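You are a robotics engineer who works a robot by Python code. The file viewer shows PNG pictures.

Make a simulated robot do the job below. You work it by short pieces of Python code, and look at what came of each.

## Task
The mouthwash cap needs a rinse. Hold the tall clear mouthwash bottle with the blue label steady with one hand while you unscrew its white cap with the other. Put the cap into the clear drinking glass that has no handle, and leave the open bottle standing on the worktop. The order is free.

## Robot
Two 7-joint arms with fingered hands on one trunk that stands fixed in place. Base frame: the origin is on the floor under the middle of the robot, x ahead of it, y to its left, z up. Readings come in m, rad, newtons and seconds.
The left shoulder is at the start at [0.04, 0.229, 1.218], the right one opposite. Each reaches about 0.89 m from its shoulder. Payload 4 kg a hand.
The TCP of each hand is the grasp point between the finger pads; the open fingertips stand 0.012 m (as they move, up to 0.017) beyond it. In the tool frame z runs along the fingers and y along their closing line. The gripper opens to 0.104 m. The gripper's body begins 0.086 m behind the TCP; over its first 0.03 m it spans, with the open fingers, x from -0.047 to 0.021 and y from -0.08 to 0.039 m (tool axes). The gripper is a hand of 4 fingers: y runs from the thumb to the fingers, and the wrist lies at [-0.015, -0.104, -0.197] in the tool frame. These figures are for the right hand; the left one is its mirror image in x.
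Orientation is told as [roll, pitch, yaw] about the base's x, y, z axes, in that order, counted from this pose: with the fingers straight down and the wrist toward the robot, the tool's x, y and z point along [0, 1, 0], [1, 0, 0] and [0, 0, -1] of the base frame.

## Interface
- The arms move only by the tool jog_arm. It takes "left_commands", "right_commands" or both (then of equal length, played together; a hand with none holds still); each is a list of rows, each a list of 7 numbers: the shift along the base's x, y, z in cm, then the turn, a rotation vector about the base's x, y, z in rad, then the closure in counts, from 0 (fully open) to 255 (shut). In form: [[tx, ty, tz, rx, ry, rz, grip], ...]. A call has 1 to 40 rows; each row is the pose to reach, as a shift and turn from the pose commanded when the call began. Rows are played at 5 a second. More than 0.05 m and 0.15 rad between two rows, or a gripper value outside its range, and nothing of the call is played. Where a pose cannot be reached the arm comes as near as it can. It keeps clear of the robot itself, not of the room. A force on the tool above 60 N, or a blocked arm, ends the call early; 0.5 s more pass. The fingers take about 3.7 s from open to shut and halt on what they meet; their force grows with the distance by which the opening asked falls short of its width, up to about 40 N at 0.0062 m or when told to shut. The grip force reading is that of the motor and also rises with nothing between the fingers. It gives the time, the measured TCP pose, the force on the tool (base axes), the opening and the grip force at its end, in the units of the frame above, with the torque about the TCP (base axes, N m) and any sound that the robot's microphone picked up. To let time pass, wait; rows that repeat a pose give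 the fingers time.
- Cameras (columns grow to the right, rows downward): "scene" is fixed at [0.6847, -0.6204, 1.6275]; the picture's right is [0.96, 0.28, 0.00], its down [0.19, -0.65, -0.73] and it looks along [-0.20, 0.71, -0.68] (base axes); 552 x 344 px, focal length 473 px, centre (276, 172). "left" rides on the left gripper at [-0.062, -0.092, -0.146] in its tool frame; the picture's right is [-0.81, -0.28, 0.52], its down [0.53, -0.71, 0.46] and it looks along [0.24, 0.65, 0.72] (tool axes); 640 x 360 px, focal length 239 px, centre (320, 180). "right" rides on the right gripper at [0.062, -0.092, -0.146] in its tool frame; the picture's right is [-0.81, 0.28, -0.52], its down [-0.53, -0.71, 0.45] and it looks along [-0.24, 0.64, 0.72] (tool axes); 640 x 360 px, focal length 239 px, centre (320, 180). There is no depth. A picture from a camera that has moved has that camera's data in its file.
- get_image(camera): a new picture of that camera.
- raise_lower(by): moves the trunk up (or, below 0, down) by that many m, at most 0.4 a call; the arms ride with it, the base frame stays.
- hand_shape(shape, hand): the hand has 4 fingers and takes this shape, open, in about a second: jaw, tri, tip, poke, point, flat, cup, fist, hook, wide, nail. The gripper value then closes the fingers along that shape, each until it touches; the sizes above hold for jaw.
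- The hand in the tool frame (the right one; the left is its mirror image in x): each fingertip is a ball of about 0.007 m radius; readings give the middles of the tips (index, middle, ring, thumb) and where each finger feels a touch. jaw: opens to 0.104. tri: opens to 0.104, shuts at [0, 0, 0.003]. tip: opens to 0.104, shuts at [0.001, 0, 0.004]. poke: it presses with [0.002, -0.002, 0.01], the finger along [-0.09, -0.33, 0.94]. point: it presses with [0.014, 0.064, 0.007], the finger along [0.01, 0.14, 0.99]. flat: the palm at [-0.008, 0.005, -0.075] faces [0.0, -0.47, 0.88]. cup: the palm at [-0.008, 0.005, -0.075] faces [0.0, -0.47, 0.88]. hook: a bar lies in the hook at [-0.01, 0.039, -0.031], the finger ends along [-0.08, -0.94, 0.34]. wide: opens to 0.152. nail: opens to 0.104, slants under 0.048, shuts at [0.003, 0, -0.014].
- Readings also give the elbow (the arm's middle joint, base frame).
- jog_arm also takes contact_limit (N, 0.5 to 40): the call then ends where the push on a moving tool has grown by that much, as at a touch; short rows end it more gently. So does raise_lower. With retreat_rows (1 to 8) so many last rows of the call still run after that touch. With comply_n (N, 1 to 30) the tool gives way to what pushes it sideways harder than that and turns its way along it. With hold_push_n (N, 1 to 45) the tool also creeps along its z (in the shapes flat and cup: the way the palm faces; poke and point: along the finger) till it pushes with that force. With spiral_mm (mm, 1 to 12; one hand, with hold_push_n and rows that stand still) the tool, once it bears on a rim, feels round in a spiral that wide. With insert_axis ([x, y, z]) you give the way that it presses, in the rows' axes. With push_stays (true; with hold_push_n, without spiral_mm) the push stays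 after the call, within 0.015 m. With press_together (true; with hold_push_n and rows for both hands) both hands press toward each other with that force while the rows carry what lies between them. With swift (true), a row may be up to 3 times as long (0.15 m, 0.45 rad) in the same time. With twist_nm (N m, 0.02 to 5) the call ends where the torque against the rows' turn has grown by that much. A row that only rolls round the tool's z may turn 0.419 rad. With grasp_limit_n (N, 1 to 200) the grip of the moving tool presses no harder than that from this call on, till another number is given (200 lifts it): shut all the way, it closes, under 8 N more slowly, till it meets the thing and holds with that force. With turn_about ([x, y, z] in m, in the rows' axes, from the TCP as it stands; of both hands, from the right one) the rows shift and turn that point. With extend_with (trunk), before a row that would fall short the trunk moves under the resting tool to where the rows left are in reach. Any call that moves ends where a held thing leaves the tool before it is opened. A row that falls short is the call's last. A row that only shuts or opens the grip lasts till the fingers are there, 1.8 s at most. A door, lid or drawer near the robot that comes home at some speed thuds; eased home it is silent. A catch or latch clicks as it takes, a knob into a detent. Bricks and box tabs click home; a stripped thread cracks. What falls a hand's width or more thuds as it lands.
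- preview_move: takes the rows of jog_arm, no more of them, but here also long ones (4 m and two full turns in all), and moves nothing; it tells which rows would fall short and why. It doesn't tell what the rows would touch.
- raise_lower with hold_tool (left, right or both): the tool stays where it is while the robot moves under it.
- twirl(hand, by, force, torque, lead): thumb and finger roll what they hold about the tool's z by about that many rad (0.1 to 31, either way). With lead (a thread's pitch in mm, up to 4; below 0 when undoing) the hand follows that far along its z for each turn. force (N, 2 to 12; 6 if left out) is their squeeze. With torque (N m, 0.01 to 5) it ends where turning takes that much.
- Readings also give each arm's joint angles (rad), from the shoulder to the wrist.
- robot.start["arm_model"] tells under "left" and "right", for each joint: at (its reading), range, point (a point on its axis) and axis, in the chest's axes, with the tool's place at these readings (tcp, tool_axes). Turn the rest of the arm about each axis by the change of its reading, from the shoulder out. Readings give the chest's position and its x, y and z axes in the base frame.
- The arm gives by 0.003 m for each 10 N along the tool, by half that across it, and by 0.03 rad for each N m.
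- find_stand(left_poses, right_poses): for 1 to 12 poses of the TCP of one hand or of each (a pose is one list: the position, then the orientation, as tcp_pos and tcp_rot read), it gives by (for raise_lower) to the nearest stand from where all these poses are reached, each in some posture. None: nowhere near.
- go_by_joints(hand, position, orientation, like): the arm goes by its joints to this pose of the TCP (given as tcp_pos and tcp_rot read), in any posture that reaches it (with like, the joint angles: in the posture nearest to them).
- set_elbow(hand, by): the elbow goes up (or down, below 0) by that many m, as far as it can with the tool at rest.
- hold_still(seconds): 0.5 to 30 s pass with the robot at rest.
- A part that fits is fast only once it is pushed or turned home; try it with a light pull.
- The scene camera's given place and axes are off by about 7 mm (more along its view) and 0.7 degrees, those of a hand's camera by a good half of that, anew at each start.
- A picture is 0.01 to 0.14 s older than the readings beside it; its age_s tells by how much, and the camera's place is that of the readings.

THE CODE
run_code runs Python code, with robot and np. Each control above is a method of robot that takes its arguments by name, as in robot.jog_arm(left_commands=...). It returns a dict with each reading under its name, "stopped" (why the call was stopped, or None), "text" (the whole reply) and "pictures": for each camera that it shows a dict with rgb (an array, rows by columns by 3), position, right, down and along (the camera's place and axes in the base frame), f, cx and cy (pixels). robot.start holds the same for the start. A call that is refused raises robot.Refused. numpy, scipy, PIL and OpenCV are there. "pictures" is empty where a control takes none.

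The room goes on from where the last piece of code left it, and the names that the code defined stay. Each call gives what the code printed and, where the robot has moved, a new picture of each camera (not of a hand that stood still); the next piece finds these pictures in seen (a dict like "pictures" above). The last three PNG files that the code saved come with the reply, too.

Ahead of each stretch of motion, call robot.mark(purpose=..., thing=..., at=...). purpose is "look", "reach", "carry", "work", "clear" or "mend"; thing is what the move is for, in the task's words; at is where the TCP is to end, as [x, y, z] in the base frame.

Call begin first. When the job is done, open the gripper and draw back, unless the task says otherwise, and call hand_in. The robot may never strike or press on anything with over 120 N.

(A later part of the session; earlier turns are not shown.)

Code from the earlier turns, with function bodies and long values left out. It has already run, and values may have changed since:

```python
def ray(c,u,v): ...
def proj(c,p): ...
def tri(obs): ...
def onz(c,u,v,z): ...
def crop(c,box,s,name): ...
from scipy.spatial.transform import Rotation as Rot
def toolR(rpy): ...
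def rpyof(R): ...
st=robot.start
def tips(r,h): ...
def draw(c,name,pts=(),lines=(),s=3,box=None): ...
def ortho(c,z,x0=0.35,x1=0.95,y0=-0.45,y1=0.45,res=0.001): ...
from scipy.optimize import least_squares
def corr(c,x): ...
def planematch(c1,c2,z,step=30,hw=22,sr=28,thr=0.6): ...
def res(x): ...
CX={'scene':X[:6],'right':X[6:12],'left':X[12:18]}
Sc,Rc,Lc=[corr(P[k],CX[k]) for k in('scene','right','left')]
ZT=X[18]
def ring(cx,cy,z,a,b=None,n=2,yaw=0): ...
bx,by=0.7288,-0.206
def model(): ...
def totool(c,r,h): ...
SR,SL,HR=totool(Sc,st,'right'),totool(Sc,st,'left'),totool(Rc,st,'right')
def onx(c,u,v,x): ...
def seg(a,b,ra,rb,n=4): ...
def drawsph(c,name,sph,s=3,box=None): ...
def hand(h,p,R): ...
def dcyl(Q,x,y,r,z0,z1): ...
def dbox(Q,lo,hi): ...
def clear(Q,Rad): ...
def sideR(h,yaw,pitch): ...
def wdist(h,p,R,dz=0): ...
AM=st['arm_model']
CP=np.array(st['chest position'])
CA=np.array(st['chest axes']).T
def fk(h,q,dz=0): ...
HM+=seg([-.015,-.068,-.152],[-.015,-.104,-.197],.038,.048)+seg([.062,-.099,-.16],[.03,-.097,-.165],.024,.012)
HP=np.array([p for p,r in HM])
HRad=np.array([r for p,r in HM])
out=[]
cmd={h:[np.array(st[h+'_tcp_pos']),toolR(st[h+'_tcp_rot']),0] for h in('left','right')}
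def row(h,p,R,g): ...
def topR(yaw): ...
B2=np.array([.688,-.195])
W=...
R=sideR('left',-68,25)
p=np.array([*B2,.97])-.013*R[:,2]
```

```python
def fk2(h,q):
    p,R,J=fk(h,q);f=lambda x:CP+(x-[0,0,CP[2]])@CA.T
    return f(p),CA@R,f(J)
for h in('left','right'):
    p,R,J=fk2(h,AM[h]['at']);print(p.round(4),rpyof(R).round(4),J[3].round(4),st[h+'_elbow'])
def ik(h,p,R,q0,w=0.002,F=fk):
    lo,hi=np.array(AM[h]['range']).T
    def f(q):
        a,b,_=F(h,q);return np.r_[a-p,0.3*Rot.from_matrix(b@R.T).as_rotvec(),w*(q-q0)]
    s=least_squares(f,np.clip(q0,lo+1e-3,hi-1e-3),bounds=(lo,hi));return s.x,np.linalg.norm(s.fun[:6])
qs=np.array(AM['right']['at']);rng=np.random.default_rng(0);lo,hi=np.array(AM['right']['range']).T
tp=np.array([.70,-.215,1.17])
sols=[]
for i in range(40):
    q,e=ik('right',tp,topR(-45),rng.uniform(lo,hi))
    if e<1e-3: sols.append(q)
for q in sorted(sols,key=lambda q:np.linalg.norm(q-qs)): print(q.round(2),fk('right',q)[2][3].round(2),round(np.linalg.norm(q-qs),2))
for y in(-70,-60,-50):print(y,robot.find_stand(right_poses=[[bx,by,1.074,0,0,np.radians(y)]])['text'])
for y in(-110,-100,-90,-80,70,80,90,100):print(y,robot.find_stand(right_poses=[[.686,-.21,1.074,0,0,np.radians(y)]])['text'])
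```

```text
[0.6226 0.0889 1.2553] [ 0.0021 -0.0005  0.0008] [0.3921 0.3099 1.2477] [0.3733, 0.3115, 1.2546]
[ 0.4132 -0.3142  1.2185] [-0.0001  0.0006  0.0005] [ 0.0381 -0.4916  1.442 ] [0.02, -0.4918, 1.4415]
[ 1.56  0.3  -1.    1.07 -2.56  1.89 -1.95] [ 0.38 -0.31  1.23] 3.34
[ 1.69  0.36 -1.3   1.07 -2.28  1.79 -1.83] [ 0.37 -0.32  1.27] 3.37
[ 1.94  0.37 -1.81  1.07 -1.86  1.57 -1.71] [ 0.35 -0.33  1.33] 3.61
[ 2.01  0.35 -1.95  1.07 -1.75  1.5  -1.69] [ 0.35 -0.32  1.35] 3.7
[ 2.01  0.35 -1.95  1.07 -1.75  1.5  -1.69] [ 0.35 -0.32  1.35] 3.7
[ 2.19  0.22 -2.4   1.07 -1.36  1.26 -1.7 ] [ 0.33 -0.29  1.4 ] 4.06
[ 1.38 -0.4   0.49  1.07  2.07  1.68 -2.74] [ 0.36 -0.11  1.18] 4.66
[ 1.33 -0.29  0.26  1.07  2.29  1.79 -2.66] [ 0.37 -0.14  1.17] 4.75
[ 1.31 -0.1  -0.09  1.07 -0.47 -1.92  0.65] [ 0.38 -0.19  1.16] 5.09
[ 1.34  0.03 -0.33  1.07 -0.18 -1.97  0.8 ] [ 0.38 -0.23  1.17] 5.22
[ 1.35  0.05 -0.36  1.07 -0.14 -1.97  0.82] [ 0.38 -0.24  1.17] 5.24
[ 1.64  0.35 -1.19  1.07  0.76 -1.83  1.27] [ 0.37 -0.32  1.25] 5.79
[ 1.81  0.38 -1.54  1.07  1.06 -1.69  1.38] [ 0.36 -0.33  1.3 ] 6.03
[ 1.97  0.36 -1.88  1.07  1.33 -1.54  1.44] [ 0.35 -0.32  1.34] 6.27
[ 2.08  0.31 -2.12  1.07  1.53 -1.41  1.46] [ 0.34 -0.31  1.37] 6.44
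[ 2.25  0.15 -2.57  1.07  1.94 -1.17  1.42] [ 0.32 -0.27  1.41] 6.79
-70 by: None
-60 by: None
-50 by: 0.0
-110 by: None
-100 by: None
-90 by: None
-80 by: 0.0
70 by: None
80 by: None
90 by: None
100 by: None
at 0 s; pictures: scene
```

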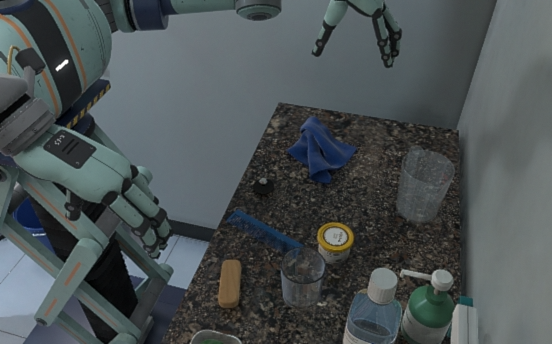

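```python
B2=np.array([.686,-.212])
for q0 in([1.94,.37,-1.81,1.07,-1.86,1.57,-1.71],[2.1,.3,-2.15,1.07,-1.58,1.4,-1.69],[1.97,.36,-1.88,1.07,1.33,-1.54,1.44]):
    q=np.array(q0);print()
    for p,y in[([bx,by,1.074],-45)]+[([*B2,1.074],y) for y in(-22,0,20,40,58,20,-20,-50,-76)]+[([.6,-.123,1.1],-20),([.6,-.123,.96],0),([.6,-.123,.96],40)]:
        q,e=ik('right',np.array(p),topR(y),q);print(np.round(p,3),y,q.round(2),round(e,4))
for tp,y in[([.70,-.215,1.17],-45),([.66,-.23,1.19],-45),([.60,-.25,1.2],-35)]:
    q1,e=ik('right',np.array(tp),topR(y),np.array([2.1,.3,-2.15,1.07,-1.58,1.4,-1.69]));print(tp,q1.round(2))
    for t in np.linspace(0,1,11):
        p,R,J=fk2('right',qs+(q1-qs)*t);c=clear(hand('right',p,R),HRad);print(round(t,1),p.round(3),rpyof(R).round(2),J[3].round(2),min(c.items(),key=lambda x:x[1]))
```

```text
[ 0.729 -0.206  1.074] -45 [ 1.78  0.3  -1.85  0.97 -1.92  1.43 -1.66] 0.0
[ 0.686 -0.212  1.074] -22 [ 1.83  0.56 -1.83  1.38 -1.95  1.27 -1.85] 0.0
[ 0.686 -0.212  1.074] 0 [ 1.8   0.65 -1.78  1.4  -1.85  1.07 -2.28] 0.0
[ 0.686 -0.212  1.074] 20 [ 1.74  0.69 -1.69  1.34 -1.65  0.97 -2.79] 0.0
[ 0.686 -0.212  1.074] 40 [ 1.76  0.73 -1.73  1.43 -1.57  0.89 -3.  ] 0.0478
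[ 0.686 -0.212  1.074] 58 [ 1.94  0.73 -2.03  1.61 -1.57  0.66 -3.  ] 0.1161
[ 0.686 -0.212  1.074] 20 [ 1.93  0.65 -2.03  1.34 -1.44  0.8  -2.79] 0.0
[ 0.686 -0.212  1.074] -20 [ 2.02  0.5  -2.16  1.39 -1.75  1.06 -1.83] 0.0
[ 0.686 -0.212  1.074] -50 [ 2.    0.33 -2.2   1.22 -1.67  1.35 -1.42] 0.0
[ 0.686 -0.212  1.074] -76 [ 1.91  0.17 -2.2   0.92 -1.55  1.6  -1.19] 0.0
[ 0.6   -0.123  1.1  ] -20 [ 2.11  0.45 -2.08  1.71 -1.78  1.25 -1.52] 0.0
[ 0.6   -0.123  0.96 ] 0 [ 1.88  0.52 -2.18  1.76 -2.11  0.92 -1.62] 0.0
[ 0.6   -0.123  0.96 ] 40 [ 1.77  0.67 -2.03  1.65 -1.67  0.6  -2.77] 0.0001

[ 0.729 -0.206  1.074] -45 [ 1.92  0.24 -2.19  0.97 -1.64  1.27 -1.63] 0.0
[ 0.686 -0.212  1.074] -22 [ 2.03  0.48 -2.18  1.38 -1.74  1.07 -1.79] 0.0
[ 0.686 -0.212  1.074] 0 [ 1.99  0.59 -2.11  1.4  -1.67  0.89 -2.24] 0.0
[ 0.686 -0.212  1.074] 20 [ 1.9   0.66 -1.98  1.34 -1.48  0.83 -2.79] 0.0
[ 0.686 -0.212  1.074] 40 [ 1.76  0.73 -1.73  1.43 -1.57  0.89 -3.  ] 0.0478
[ 0.686 -0.212  1.074] 58 [ 1.94  0.73 -2.03  1.61 -1.57  0.66 -3.  ] 0.1161
[ 0.686 -0.212  1.074] 20 [ 1.93  0.65 -2.03  1.34 -1.44  0.8  -2.79] 0.0
[ 0.686 -0.212  1.074] -20 [ 2.02  0.5  -2.16  1.39 -1.75  1.06 -1.83] 0.0
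[ 0.686 -0.212  1.074] -50 [ 2.    0.33 -2.2   1.22 -1.67  1.35 -1.42] 0.0
[ 0.686 -0.212  1.074] -76 [ 1.91  0.17 -2.2   0.92 -1.55  1.6  -1.19] 0.0
[ 0.6   -0.123  1.1  ] -20 [ 2.11  0.45 -2.08  1.71 -1.78  1.25 -1.52] 0.0
[ 0.6   -0.123  0.96 ] 0 [ 1.88  0.52 -2.18  1.76 -2.11  0.92 -1.62] 0.0
[ 0.6   -0.123  0.96 ] 40 [ 1.77  0.67 -2.03  1.65 -1.67  0.6  -2.77] 0.0001

[ 0.729 -0.206  1.074] -45 [ 1.81  0.3  -1.92  0.97  1.27 -1.4   1.49] 0.0
[ 0.686 -0.212  1.074] -22 [ 1.87  0.55 -1.9   1.38  1.23 -1.23  1.3 ] 0.0
[ 0.686 -0.212  1.074] 0 [ 1.84  0.64 -1.85  1.4   1.32 -1.04  0.87] 0.0
[ 0.686 -0.212  1.074] 20 [ 1.77  0.69 -1.75  1.34  1.52 -0.95  0.35] 0.0
[ 0.686 -0.212  1.074] 40 [ 1.68  0.67 -1.6   1.19  1.76 -1.01 -0.21] 0.0
[ 0.686 -0.212  1.074] 58 [ 1.62  0.6  -1.48  0.98  1.93 -1.17 -0.68] 0.0
[ 0.686 -0.212  1.074] 20 [ 1.67  0.69 -1.57  1.34  1.43 -1.03  0.34] 0.0
[ 0.686 -0.212  1.074] -20 [ 1.72  0.59 -1.65  1.39  1.09 -1.34  1.21] 0.0
[ 0.686 -0.212  1.074] -50 [ 1.72  0.42 -1.68  1.22  1.07 -1.63  1.64] 0.0
[ 0.686 -0.212  1.074] -76 [ 1.7   0.25 -1.68  0.92  1.11 -1.84  1.9 ] 0.0
[ 0.6   -0.123  1.1  ] -20 [ 1.77  0.54 -1.6   1.71  1.1  -1.58  1.5 ] 0.0
[ 0.6   -0.123  0.96 ] 0 [ 1.55  0.63 -1.72  1.76  0.9  -1.19  1.31] 0.0
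[ 0.6   -0.123  0.96 ] 40 [ 1.49  0.72 -1.63  1.65  1.31 -0.84  0.31] 0.0
[0.7, -0.215, 1.17] [ 2.1   0.3  -2.15  1.07 -1.58  1.39 -1.68]
0.0 [ 0.413 -0.314  1.219] [-0.  0.  0.] [ 0.04 -0.49  1.44] ('glass', 0.305)
0.1 [ 0.432 -0.378  1.22 ] [ 0.25 -0.01 -0.23] [ 0.02 -0.53  1.38] ('spray', 0.319)
0.2 [ 0.453 -0.419  1.193] [ 0.47  0.08 -0.38] [ 0.03 -0.56  1.31] ('sponge', 0.292)
0.3 [ 0.483 -0.427  1.149] [ 0.64  0.22 -0.44] [ 0.06 -0.57  1.25] ('sponge', 0.237)
0.4 [ 0.521 -0.403  1.103] [ 0.73  0.37 -0.43] [ 0.11 -0.57  1.21] ('sponge', 0.168)
0.5 [ 0.561 -0.354  1.066] [ 0.75  0.5  -0.4 ] [ 0.18 -0.55  1.18] ('sponge', 0.107)
0.6 [ 0.595 -0.296  1.043] [ 0.67  0.58 -0.39] [ 0.24 -0.52  1.18] ('sponge', 0.08)
0.7 [ 0.625 -0.245  1.034] [ 0.5   0.59 -0.45] [ 0.3  -0.48  1.21] ('sponge', 0.074)
0.8 [ 0.654 -0.214  1.044] [ 0.28  0.5  -0.56] [ 0.34 -0.43  1.25] ('spray', 0.086)
0.9 [ 0.685 -0.206  1.082] [ 0.1   0.31 -0.67] [ 0.36 -0.37  1.31] ('spray', 0.064)
1.0 [ 0.716 -0.215  1.161] [-0.01  0.01 -0.79] [ 0.36 -0.31  1.37] ('spray', 0.038)
[0.66, -0.23, 1.19] [ 2.2   0.41 -2.16  1.29 -1.59  1.43 -1.61]
0.0 [ 0.413 -0.314  1.219] [-0.  0.  0.] [ 0.04 -0.49  1.44] ('glass', 0.305)
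0.1 [ 0.426 -0.373  1.22 ] [ 0.24 -0.01 -0.22] [ 0.02 -0.53  1.38] ('spray', 0.323)
0.2 [ 0.443 -0.409  1.196] [ 0.45  0.07 -0.36] [ 0.02 -0.56  1.32] ('top', 0.297)
0.3 [ 0.469 -0.414  1.159] [ 0.61  0.2  -0.42] [ 0.05 -0.57  1.26] ('sponge', 0.248)
0.4 [ 0.503 -0.39   1.123] [ 0.71  0.34 -0.41] [ 0.1  -0.57  1.22] ('sponge', 0.189)
0.5 [ 0.539 -0.344  1.094] [ 0.73  0.45 -0.38] [ 0.16 -0.56  1.2 ] ('sponge', 0.14)
0.6 [ 0.571 -0.29   1.077] [ 0.66  0.53 -0.37] [ 0.22 -0.53  1.2 ] ('sponge', 0.116)
0.7 [ 0.597 -0.243  1.071] [ 0.5   0.54 -0.42] [ 0.28 -0.5   1.23] ('sponge', 0.113)
0.8 [ 0.623 -0.216  1.081] [ 0.3   0.47 -0.52] [ 0.32 -0.45  1.27] ('noz', 0.117)
0.9 [ 0.65  -0.212  1.114] [ 0.11  0.29 -0.65] [ 0.34 -0.4   1.33] ('spray', 0.1)
1.0 [ 0.676 -0.23   1.181] [-0.01  0.01 -0.79] [ 0.33 -0.34  1.39] ('spray', 0.082)
[0.6, -0.25, 1.2] [ 2.32  0.62 -2.14  1.62 -1.63  1.4  -1.65]
0.0 [ 0.413 -0.314  1.219] [-0.  0.  0.] [ 0.04 -0.49  1.44] ('glass', 0.305)
0.1 [ 0.419 -0.367  1.219] [ 0.2  -0.02 -0.2 ] [ 0.01 -0.53  1.39] ('sponge', 0.329)
0.2 [ 0.429 -0.397  1.201] [ 0.4   0.03 -0.32] [ 0.01 -0.55  1.33] ('top', 0.305)
0.3 [ 0.448 -0.4    1.174] [ 0.55  0.13 -0.37] [ 0.03 -0.57  1.27] ('top', 0.269)
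0.4 [ 0.475 -0.378  1.147] [ 0.64  0.23 -0.36] [ 0.08 -0.57  1.23] ('sponge', 0.223)
0.5 [ 0.505 -0.339  1.127] [ 0.68  0.31 -0.32] [ 0.13 -0.57  1.21] ('sponge', 0.187)
0.6 [ 0.531 -0.293  1.117] [ 0.63  0.37 -0.29] [ 0.18 -0.55  1.22] ('sponge', 0.168)
0.7 [ 0.554 -0.253  1.114] [ 0.51  0.39 -0.31] [ 0.23 -0.53  1.24] ('glass', 0.156)
0.8 [ 0.575 -0.228  1.122] [ 0.34  0.34 -0.37] [ 0.27 -0.49  1.29] ('glass', 0.154)
0.9 [ 0.596 -0.227  1.144] [ 0.15  0.22 -0.48] [ 0.29 -0.45  1.34] ('spray', 0.149)
1.0 [ 0.616 -0.25   1.192] [-0.01  0.01 -0.61] [ 0.29 -0.41  1.4 ] ('spray', 0.137)
at 0 s; pictures: none, as the robot has not moved
```

```python
for tp,y in[([.60,-.25,1.2],-30),([.56,-.26,1.2],-20),([.64,-.23,1.19],-35)]:
    q1,e=ik('right',np.array(tp),topR(y),np.array([2.1,.55,-1.9,1.6,1.33,-1.54,1.44]),F=fk2);print(tp,q1.round(2))
    for t in np.linspace(0,1,11):
        p,R,J=fk2('right',qs+(q1-qs)*t);c=clear(hand('right',p,R),HRad);print(round(t,1),p.round(3),rpyof(R).round(2),J[3].round(2),min(c.items(),key=lambda x:x[1]))
```

```text
[0.6, -0.25, 1.2] [ 2.18  0.75 -1.86  1.71  1.37 -1.54  1.42]
0.0 [ 0.413 -0.314  1.219] [-0.  0.  0.] [ 0.04 -0.49  1.44] ('glass', 0.305)
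0.1 [ 0.437 -0.28   1.273] [ 0.78  0.09 -0.33] [ 0.01 -0.53  1.39] ('spray', 0.327)
0.2 [ 0.467 -0.293  1.358] [ 1.56  0.44 -0.37] [ 0.01 -0.55  1.34] ('spray', 0.332)
0.3 [ 0.501 -0.354  1.422] [2.51 0.72 0.06] [ 0.03 -0.57  1.28] ('wall', 0.327)
0.4 [ 0.544 -0.425  1.431] [-2.75  0.56  0.7 ] [ 0.06 -0.57  1.24] ('wall', 0.289)
0.5 [ 0.597 -0.462  1.39 ] [-2.08  0.12  0.99] [ 0.11 -0.57  1.22] ('wall', 0.242)
0.6 [ 0.647 -0.444  1.326] [-1.52 -0.32  0.97] [ 0.16 -0.56  1.21] ('wall', 0.194)
0.7 [ 0.674 -0.387  1.265] [-0.89 -0.55  0.67] [ 0.21 -0.54  1.23] ('wall', 0.158)
0.8 [ 0.671 -0.32   1.222] [-0.32 -0.48  0.24] [ 0.25 -0.51  1.26] ('spray', 0.12)
0.9 [ 0.643 -0.271  1.199] [-0.03 -0.22 -0.13] [ 0.28 -0.48  1.31] ('spray', 0.114)
1.0 [ 0.6  -0.25  1.2 ] [-0.    0.   -0.52] [ 0.29 -0.44  1.36] ('spray', 0.153)
[0.56, -0.26, 1.2] [ 2.21  0.89 -1.83  1.88  1.39 -1.5   1.3 ]
0.0 [ 0.413 -0.314  1.219] [-0.  0.  0.] [ 0.04 -0.49  1.44] ('glass', 0.305)
0.1 [ 0.431 -0.276  1.27 ] [ 0.76  0.08 -0.31] [ 0.01 -0.52  1.39] ('glass', 0.328)
0.2 [ 0.456 -0.28   1.353] [ 1.5   0.41 -0.37] [ 0.   -0.55  1.34] ('spray', 0.34)
0.3 [ 0.483 -0.332  1.421] [2.4  0.7  0.01] [ 0.02 -0.56  1.29] ('wall', 0.344)
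0.4 [ 0.519 -0.4    1.441] [-2.87  0.6   0.65] [ 0.04 -0.57  1.25] ('wall', 0.314)
0.5 [ 0.566 -0.442  1.411] [-2.17  0.19  0.99] [ 0.08 -0.57  1.23] ('wall', 0.274)
0.6 [ 0.611 -0.435  1.353] [-1.63 -0.25  1.03] [ 0.13 -0.57  1.22] ('wall', 0.232)
0.7 [ 0.637 -0.389  1.291] [-1.03 -0.53  0.79] [ 0.18 -0.55  1.23] ('wall', 0.199)
0.8 [ 0.634 -0.328  1.242] [-0.43 -0.51  0.38] [ 0.22 -0.53  1.26] ('spray', 0.164)
0.9 [ 0.605 -0.28   1.211] [-0.07 -0.27  0.01] [ 0.24 -0.51  1.3 ] ('spray', 0.154)
1.0 [ 0.56 -0.26  1.2 ] [-0.    0.   -0.35] [ 0.26 -0.48  1.35] ('spray', 0.188)
[0.64, -0.23, 1.19] [ 2.12  0.61 -1.88  1.53  1.36 -1.54  1.47]
0.0 [ 0.413 -0.314  1.219] [-0.  0.  0.] [ 0.04 -0.49  1.44] ('glass', 0.305)
0.1 [ 0.442 -0.285  1.275] [ 0.8   0.09 -0.34] [ 0.02 -0.53  1.39] ('spray', 0.323)
0.2 [ 0.478 -0.305  1.359] [ 1.6   0.46 -0.38] [ 0.02 -0.55  1.33] ('spray', 0.323)
0.3 [ 0.518 -0.373  1.416] [2.59 0.73 0.09] [ 0.04 -0.57  1.27] ('wall', 0.31)
0.4 [ 0.568 -0.446  1.415] [-2.67  0.54  0.72] [ 0.08 -0.57  1.23] ('wall', 0.266)
0.5 [ 0.628 -0.477  1.364] [-2.    0.08  0.98] [ 0.13 -0.57  1.21] ('wall', 0.211)
0.6 [ 0.681 -0.449  1.294] [-1.43 -0.34  0.93] [ 0.18 -0.55  1.2 ] ('wall', 0.158)
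0.7 [ 0.709 -0.382  1.233] [-0.8  -0.54  0.59] [ 0.24 -0.52  1.22] ('spray', 0.115)
0.8 [ 0.706 -0.308  1.194] [-0.26 -0.43  0.16] [ 0.28 -0.49  1.26] ('spray', 0.074)
0.9 [ 0.68  -0.254  1.179] [-0.02 -0.18 -0.2 ] [ 0.31 -0.45  1.31] ('spray', 0.071)
1.0 [ 0.64 -0.23  1.19] [-0.   -0.   -0.61] [ 0.32 -0.4   1.36] ('spray', 0.114)
at 0 s; pictures: none, as the robot has not moved
```

```python
robot.mark(purpose='reach',thing='white cap of the mouthwash bottle',at=[bx,by,1.074])
r=robot.hand_shape(shape='tri',hand='right')
tp=np.array([.62,-.245,1.19]);q1,e=ik('right',tp,topR(-35),np.array([2.25,.62,-2.05,1.62,-1.7,1.45,-1.65]),F=fk2)
r=robot.go_by_joints(hand='right',position=tp.tolist(),orientation=[0,0,float(np.radians(-35))],like=q1.tolist())
print(q1.round(2));print(r['text'])
cmd['right']=[tp,topR(-35),0];r1=r
```

```text
[ 2.26  0.64 -2.05  1.62 -1.69  1.45 -1.64]
clock: 6.2
left_tcp_pos: [0.6216, 0.0899, 1.2544]
left_tcp_rot: [0.002, 0.001, 0.002]
left_contact_force: [-0.4, -1.3, 0.0]
left_wrist_torque: [0.02, -0.01, 0.03]
left_finger_gap: 0.1036
left_gripper_force: 0.1
left_shape: jaw
left_fingertips: [[-0.0065, 0.0575, 0.002], [0.0114, 0.0597, 0.0041], [0.0279, 0.0594, -0.001], [0.0, -0.0595, 0.0024]]
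left_joint angles: [1.611, 0.305, -0.86, 1.466, 0.888, -1.918, 0.819]
left_elbow: [0.3717, 0.3093, 1.2528]
right_tcp_pos: [0.6219, -0.2446, 1.1883]
right_tcp_rot: [-0.004, 0.002, -0.612]
right_contact_force: [0.2, 0.6, -0.3]
right_wrist_torque: [-0.01, -0.02, 0.01]
right_finger_gap: 0.1022
right_gripper_force: 0.0
right_shape: tri
right_fingertips: [[0.0094, 0.0577, 0.0037], [-0.0086, 0.0589, 0.0038], [-0.0245, -0.0067, -0.055], [0.0001, -0.0603, 0.002]]
right_joint angles: [2.229, 0.646, -2.012, 1.609, -1.714, 1.477, -1.648]
right_elbow: [0.2817, -0.4119, 1.385]
trunk travel left (down, up): [-0.423, 0.084]
chest position: [0.0171, -0.0002, 1.2176]
chest axes: [[0.9999, -0.0001, -0.0138], [0.0001, 1.0, 0.0], [0.0138, 0.0, 0.9999]]
at 6 s; pictures: scene, right
```

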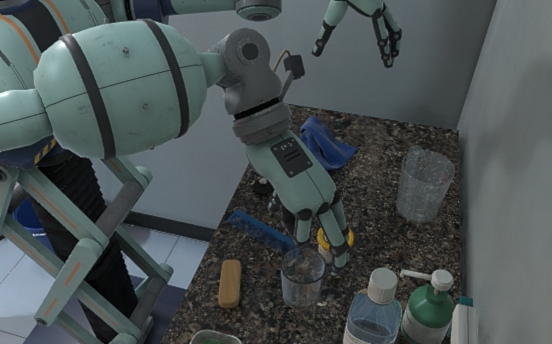

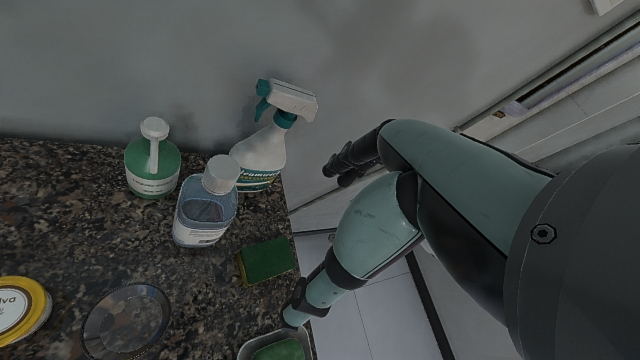

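```python
P1=dict(seen);R1=corr(P1['right'],CX['right']);S1=corr(P1['scene'],CX['scene'])
def model(b=None,yaw=0):
    x,y=(bx,by) if b is None else b
    return [ring(x,y,1.0857,.018),ring(x,y,1.053,.0185),ring(x,y,ZT+.005,.036,.036,3.5,yaw),ring(x,y,.997,.0375,.0375,3.5,yaw),ring(.5985,-.1232,.9597,.039),ring(.5985,-.1232,ZT,.033),ring(.8186,-.1404,ZT,.035),ring(.8186,-.1404,1.0313,.015)]
draw(R1,'a.png',lines=model(),box=(60,100,320,360),s=5)
draw(S1,'b.png',pts=tips(r1,'right'),lines=model(),box=(240,160,480,344),s=6)
W=[([bx,by,1.12],-45),([bx,by,1.074],-45),([*B2,1.074],-22),([*B2,1.074],20),([*B2,1.074],25),([*B2,1.074],30),([*B2,1.074],0),([*B2,1.074],-65),([*B2,1.074],-72),([*B2,1.074],-78),([*B2,1.074],0),([.6,-.123,1.1],0),([.6,-.123,.95],0)]
print(robot.preview_move(right_commands=[row('right',p,topR(y),100) for p,y in W])['text'])
```

```text
every row is in reach
right fingertips at the last pose, as now bent (base frame): [[0.658, -0.114, 0.947], [0.659, -0.132, 0.946], [0.593, -0.148, 1.005], [0.54, -0.123, 0.948]]
at 6 s; pictures: scene, a.png, b.png
```

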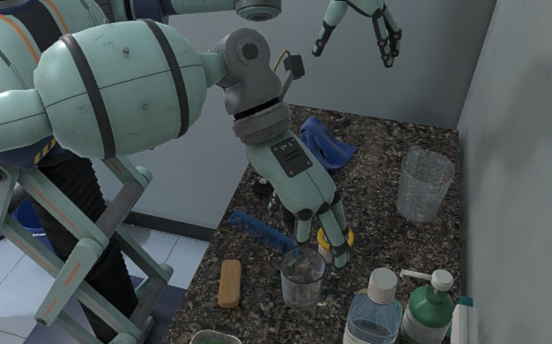

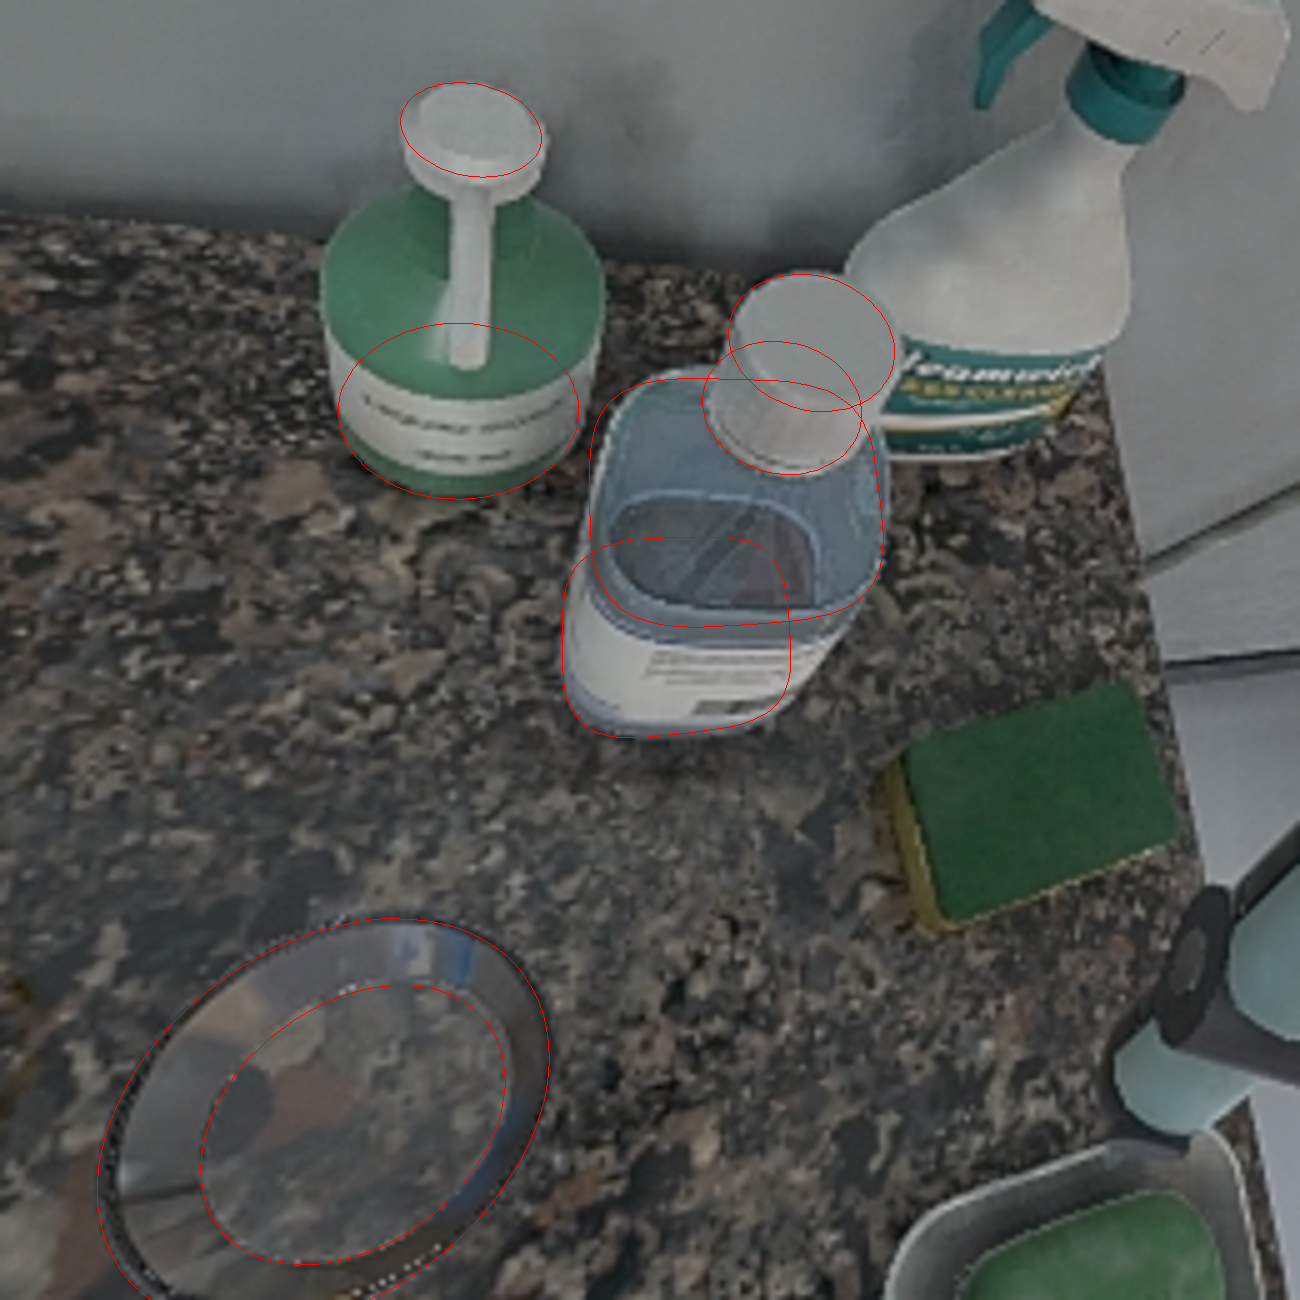

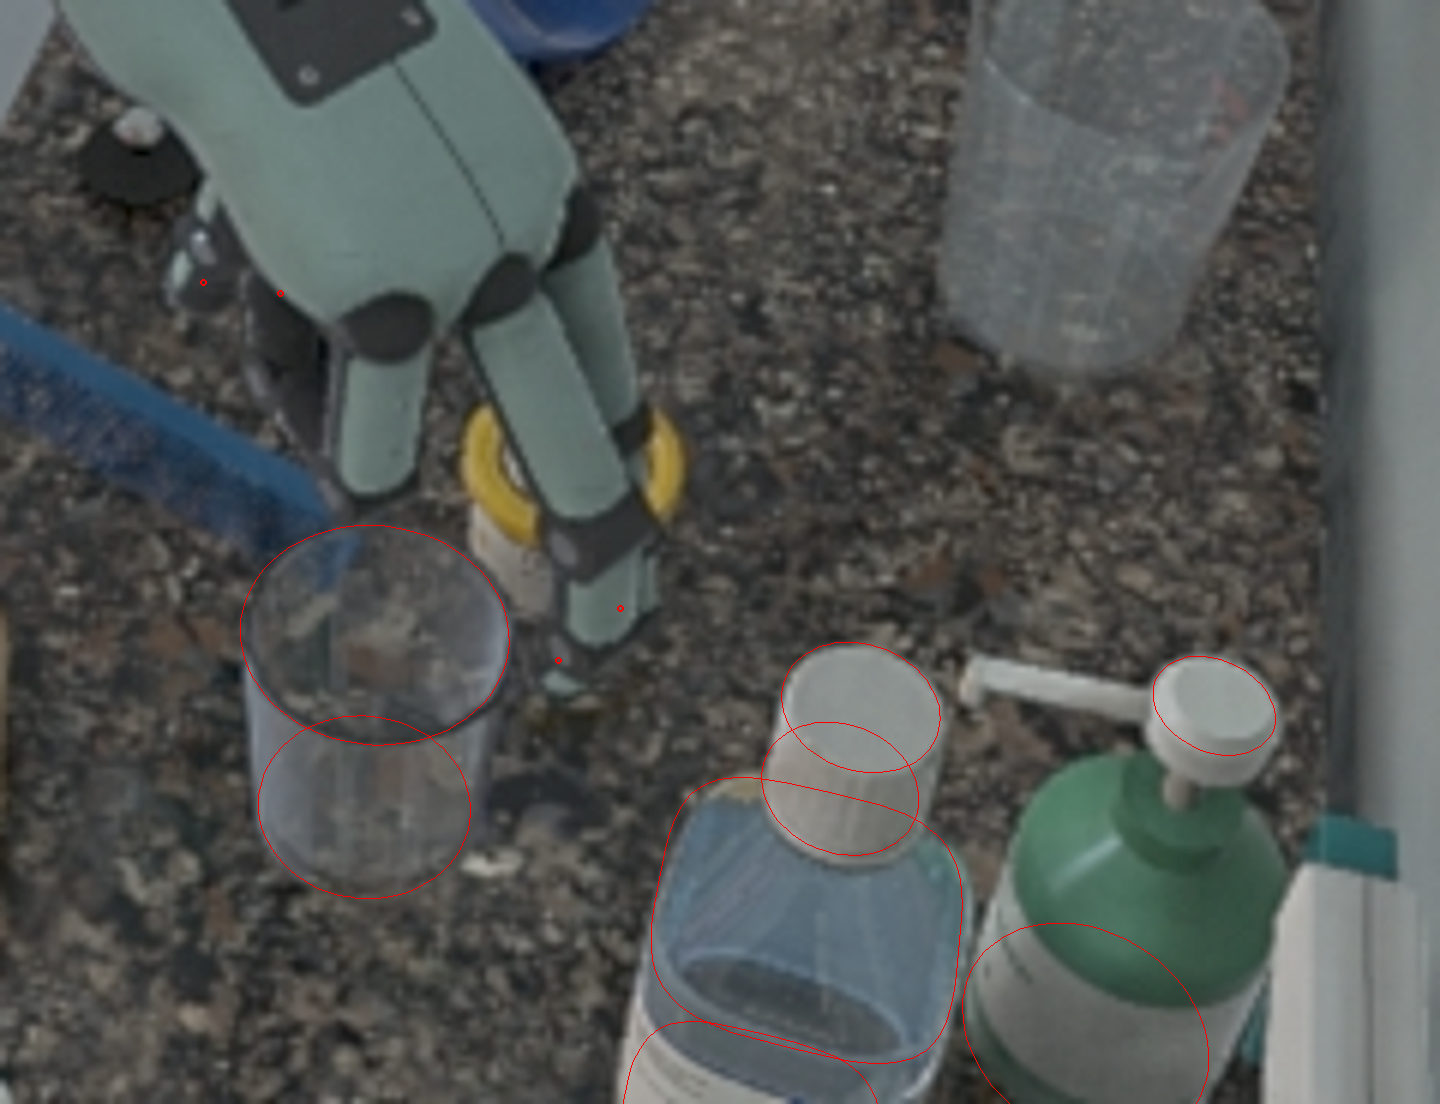

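```python
from math import comb
def ease(n):
    t=np.arange(1,n+1)/n;return 0.35*t+0.65*(3*t*t-2*t**3)
def bez(C,s):
    C=np.array(C,float);n=len(C)-1;return sum(comb(n,i)*s**i*(1-s)**(n-i)*C[i] for i in range(n+1))
def path(h,ctrl,R,g,n,rend=1.,gend=1.,rbeg=0.):
    p0,R_,g0=cmd[h];rv=Rot.from_matrix(R@R_.T).as_rotvec()
    return [(bez([p0]+list(ctrl),s),Rot.from_rotvec(rv*np.clip((s-rbeg)/(rend-rbeg),0,1)).as_matrix()@R_,g0+(g-g0)*min(1,s/gend)) for s in ease(n)]
def chk(h,pp):
    cs=[clear(hand(h,p,R),HRad) for p,R,g in pp];return {k:min(x[k] for x in cs) for k in cs[0]}
def show(r,hs=('left','right')):
    print('stopped:',r['stopped'],'clock',r['clock'])
    for l in r['text'].split('\n'):
        if l.startswith(tuple(hs)) and '_shape' not in l or not l.startswith(('left_','right_','clock','chest','trunk')): print(l)
def play(left=None,right=None,**k):
    a={}
    for h,pp in(('left',left),('right',right)):
        if pp: a[h+'_commands']=[row(h,*x) for x in pp]
    r=robot.jog_arm(**a,**k)
    for h,pp in(('left',left),('right',right)):
        if pp:
            cmd[h]=[np.array(pp[-1][0]),pp[-1][1],pp[-1][2]] if not r['stopped'] else [np.array(r[h+'_tcp_pos']),toolR(r[h+'_tcp_rot']),pp[-1][2]]
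    return r
bx,by=.7294,-.2065
RL=sideR('left',-70,27);PL=np.array([*B2,.974])-.013*RL[:,2];PLs=PL-.12*RL[:,2]
pr=path('right',[[bx-.01,by,1.18],[bx,by,1.15],[bx,by,1.075]],topR(-45),100,14,rend=.7,gend=.7)
pl=path('left',[PLs-.08*RL[:,2]+[0,0,.02],PLs],RL,0,14)
print(chk('right',pr),chk('left',pl))
t=robot.preview_move(left_commands=[row('left',*x) for x in pl],right_commands=[row('right',*x) for x in pr])['text'];print(t)
if 'every row' in t and min(chk('left',pl).values())>.015:
    robot.mark(purpose='reach',thing='mouthwash bottle and its white cap',at=[bx,by,1.075])
    r=play(left=pl,right=pr);show(r)
```

```text
{'glass': 0.118, 'tub': 0.185, 'pump': 0.094, 'noz': 0.075, 'spray': 0.024, 'jug': 0.274, 'top': 0.192, 'wall': 0.101, 'sponge': 0.166} {'glass': 0.064, 'tub': 0.085, 'pump': 0.101, 'noz': 0.064, 'spray': 0.18, 'jug': 0.138, 'top': 0.128, 'wall': 0.173, 'sponge': 0.188}
every row is in reach
left fingertips at the last pose, as now bent (base frame): [[0.7, -0.085, 1.038], [0.698, -0.079, 1.022], [0.695, -0.068, 1.009], [0.589, -0.122, 1.033]]
right fingertips at the last pose, as now bent (base frame): [[0.777, -0.241, 1.072], [0.765, -0.255, 1.071], [0.707, -0.219, 1.13], [0.687, -0.164, 1.073]]
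stopped: None clock 10.3
left_tcp_pos: [0.6443, -0.1008, 1.0345]
left_tcp_rot: [-1.094, -0.001, 0.347]
left_contact_force: [0.4, -0.1, -0.4]
left_wrist_torque: [0.01, -0.01, 0.03]
left_finger_gap: 0.1038
left_gripper_force: 0.1
left_fingertips: [[-0.0065, 0.0575, 0.002], [0.0114, 0.0597, 0.0041], [0.0279, 0.0594, -0.001], [0.0, -0.0595, 0.0024]]
left_joint angles: [0.784, 0.18, -0.834, 1.707, 0.199, -0.976, 1.787]
left_elbow: [0.2966, 0.2677, 0.9875]
right_tcp_pos: [0.7287, -0.2078, 1.0763]
right_tcp_rot: [-0.001, 0.002, -0.783]
right_contact_force: [-0.2, 0.4, 0.7]
right_wrist_torque: [-0.01, 0.02, -0.02]
right_finger_gap: 0.0642
right_gripper_force: 0.0
right_fingertips: [[0.0074, 0.0376, 0.0037], [-0.0093, 0.0387, 0.0039], [-0.0245, -0.0067, -0.055], [0.0, -0.0382, 0.0026]]
right_joint angles: [1.911, 0.319, -2.049, 1.079, -1.77, 1.356, -1.588]
right_elbow: [0.3594, -0.3122, 1.314]
left joints allow a turn about the tool's z of: [6.109, -2.443]
right joints allow a turn about the tool's z of: [0.524, -1.047]
at 10 s; pictures: scene, right, left
```

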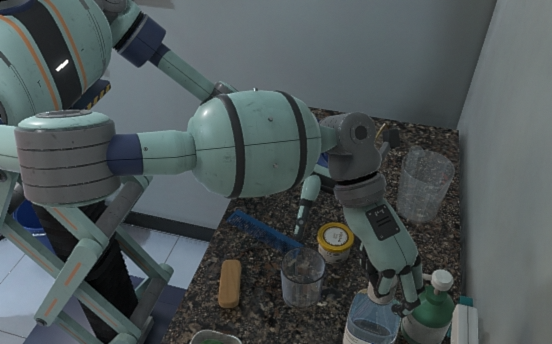

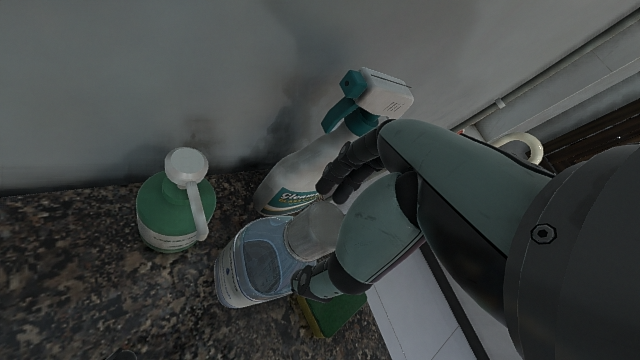

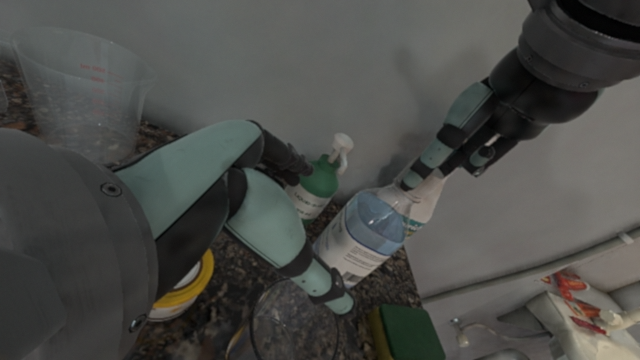

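```python
def views(): return [corr(seen[k],CX[k]) if k in seen else None for k in('scene','right','left')]
S2,R2,L2=views();r2=r
tp_=list(tips(r,'right'))+list(tips(r,'left'))
draw(R2,'a.png',pts=tp_,lines=model(),box=(120,120,400,330),s=5)
draw(S2,'b.png',pts=tp_,lines=model(),box=(250,180,480,344),s=6)
draw(L2,'c.png',pts=tp_,lines=model(),box=(230,100,510,360),s=5)
```

```text
at 10 s; pictures: a.png, b.png, c.png
```

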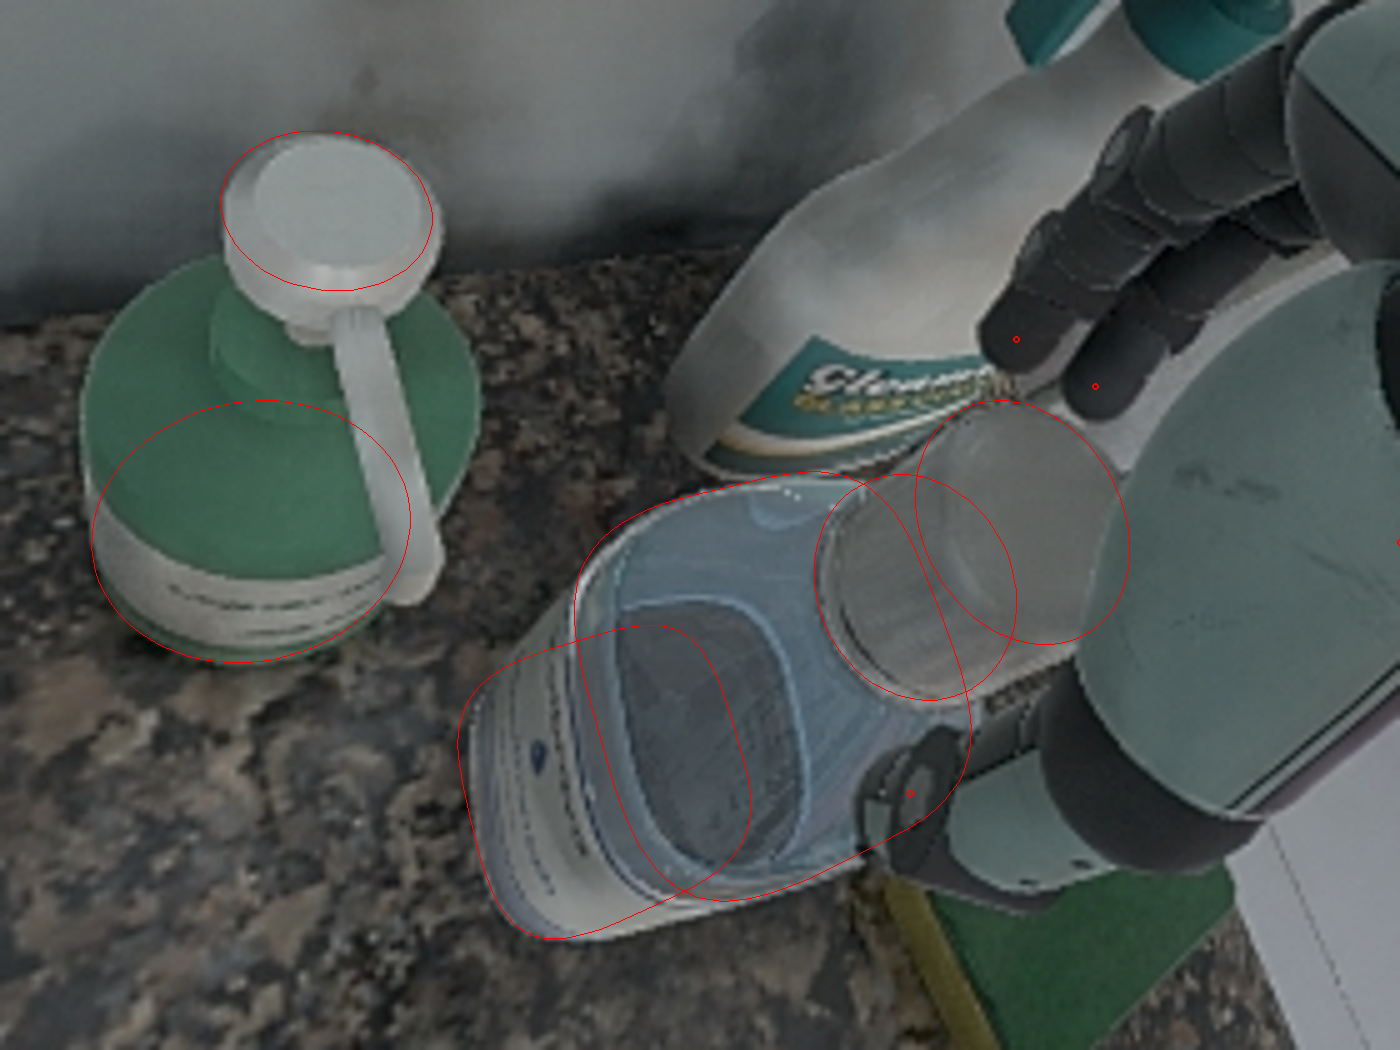

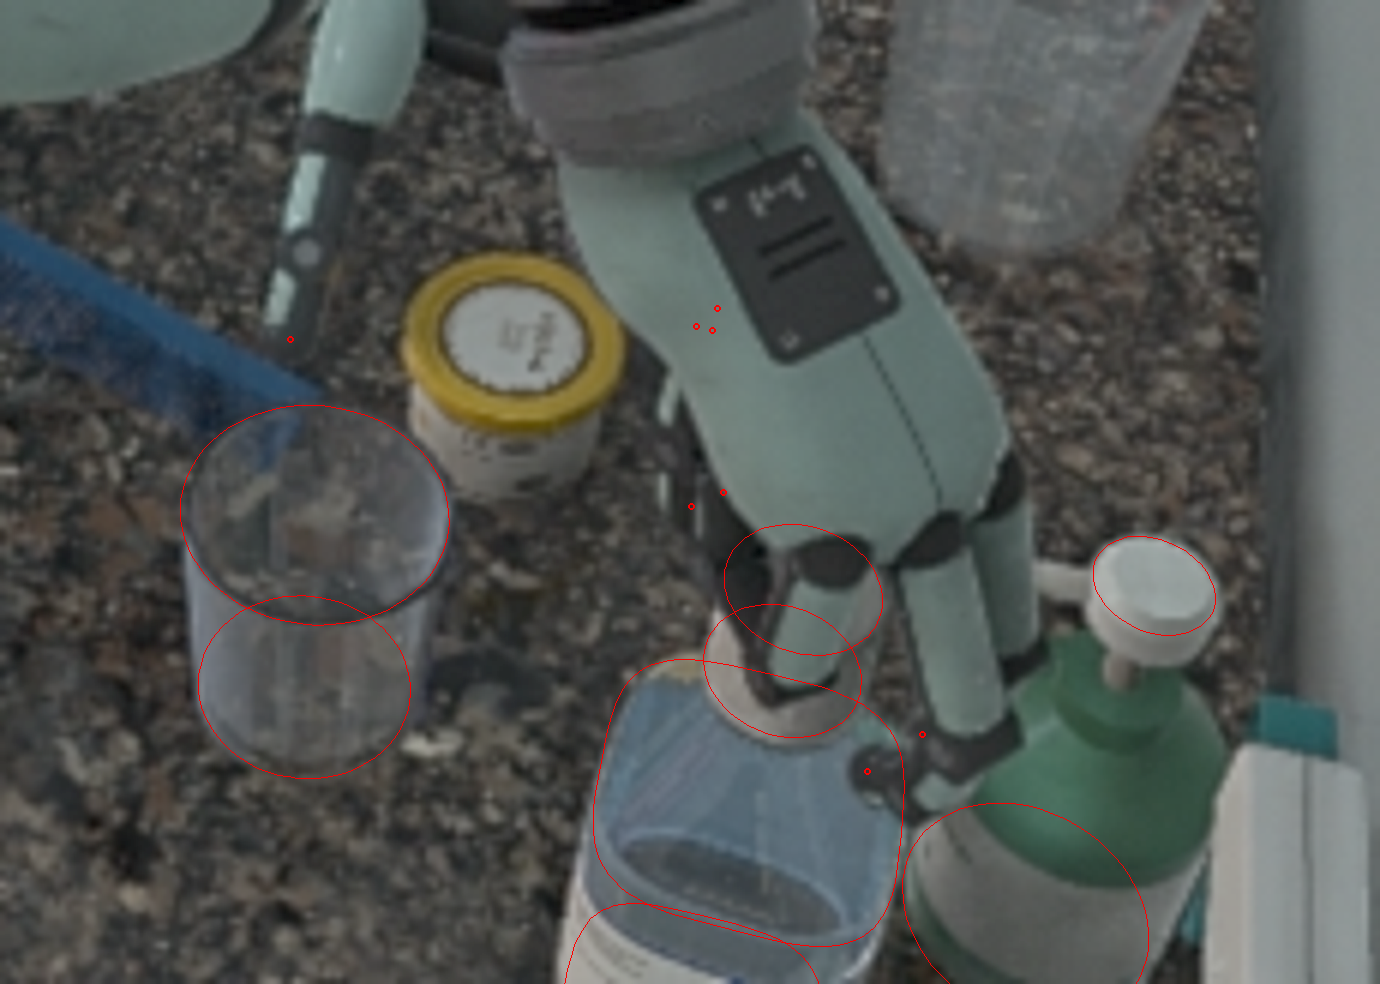

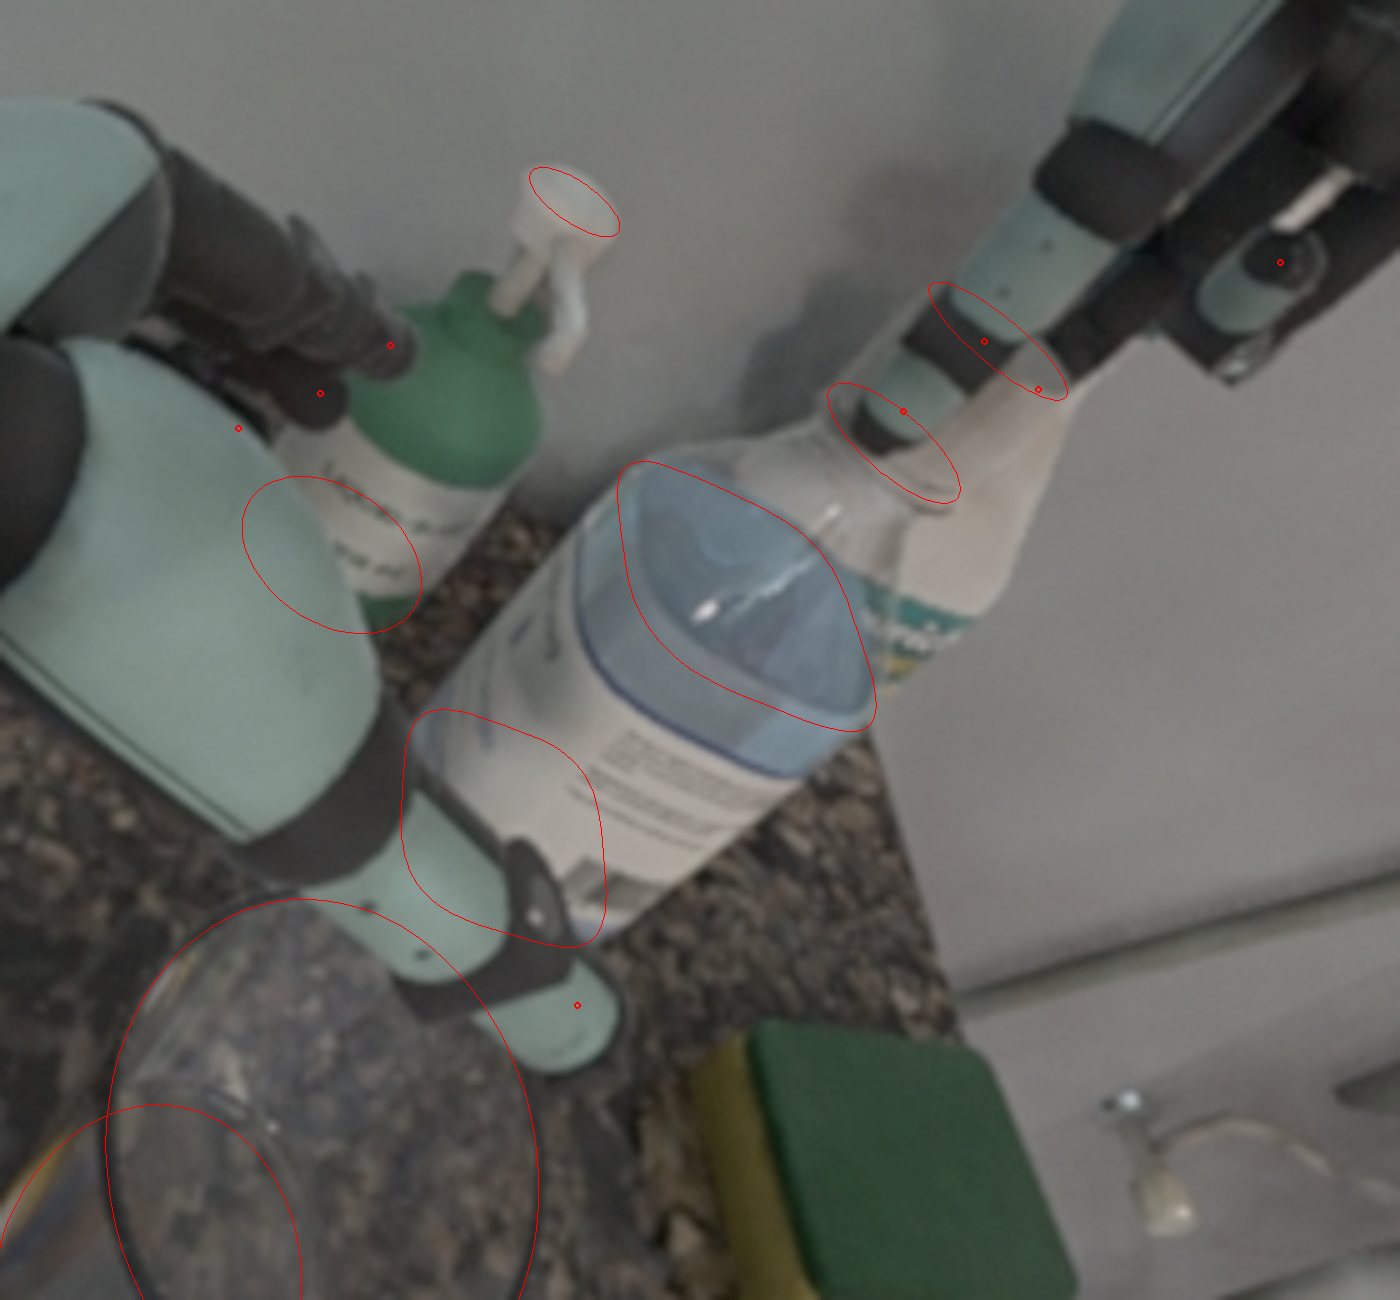

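```python
def grip(h,g,n=1,**k):
    p,R,_=cmd[h];return play(**{h:[(p,R,g)]*n},**k)
robot.mark(purpose='reach',thing='white cap of the mouthwash bottle',at=[bx,by,1.075])
r=grip('right',200,2);show(r,('right',))
```

```text
stopped: None clock 12.2
right_tcp_pos: [0.7292, -0.2074, 1.0759]
right_tcp_rot: [-0.001, 0.004, -0.783]
right_contact_force: [0.4, 0.0, 0.2]
right_mean force: [0.16, 0.0, -0.04]
right_wrist_torque: [-0.03, -0.02, 0.03]
right_finger_gap: 0.0231
right_gripper_force: 11.6
right_fingertips: [[0.009, 0.0192, 0.0039], [-0.0089, 0.0214, 0.0035], [-0.0249, -0.007, -0.0611], [-0.0005, -0.0229, 0.003]]
right_touch: [[0.0073, 0.0156, 0.004], [-0.0072, 0.0172, 0.004], -, [-0.001, -0.0184, 0.0028]]
right_joint angles: [1.911, 0.319, -2.049, 1.077, -1.77, 1.354, -1.588]
right_elbow: [0.3618, -0.3093, 1.3168]
right joints allow a turn about the tool's z of: [0.524, -1.047]
at 12 s; pictures: scene, right
```

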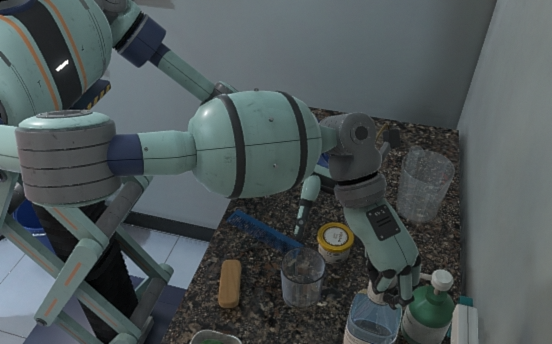

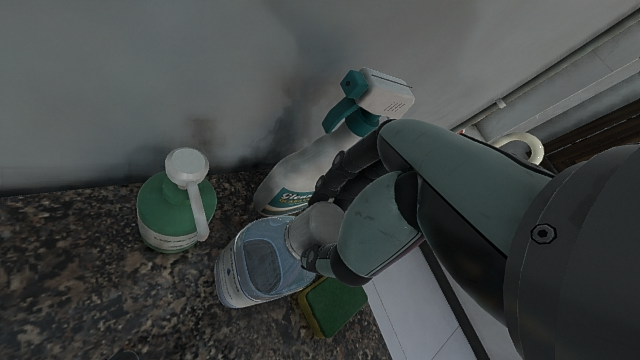

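```python
r=grip('right',255,1);show(r,('right',))
```

```text
stopped: None clock 12.9
right_tcp_pos: [0.73, -0.2071, 1.0746]
right_tcp_rot: [-0.002, 0.004, -0.783]
right_contact_force: [-0.5, -0.1, -0.2]
right_mean force: [0.75, -0.19, 0.02]
right_wrist_torque: [0.0, -0.01, 0.01]
right_finger_gap: 0.0215
right_gripper_force: 39.4
right_fingertips: [[0.0161, 0.0164, 0.0032], [-0.011, 0.0201, 0.0035], [-0.0241, -0.0042, -0.0651], [-0.0017, -0.0219, 0.0031]]
right_touch: [[0.0134, 0.014, 0.0033], [-0.0092, 0.0158, 0.0024], -, [0.0, -0.0177, 0.0034]]
right_joint angles: [1.909, 0.319, -2.049, 1.077, -1.77, 1.356, -1.588]
right_elbow: [0.3618, -0.3093, 1.3168]
right joints allow a turn about the tool's z of: [0.524, -1.047]
at 13 s; pictures: scene
```

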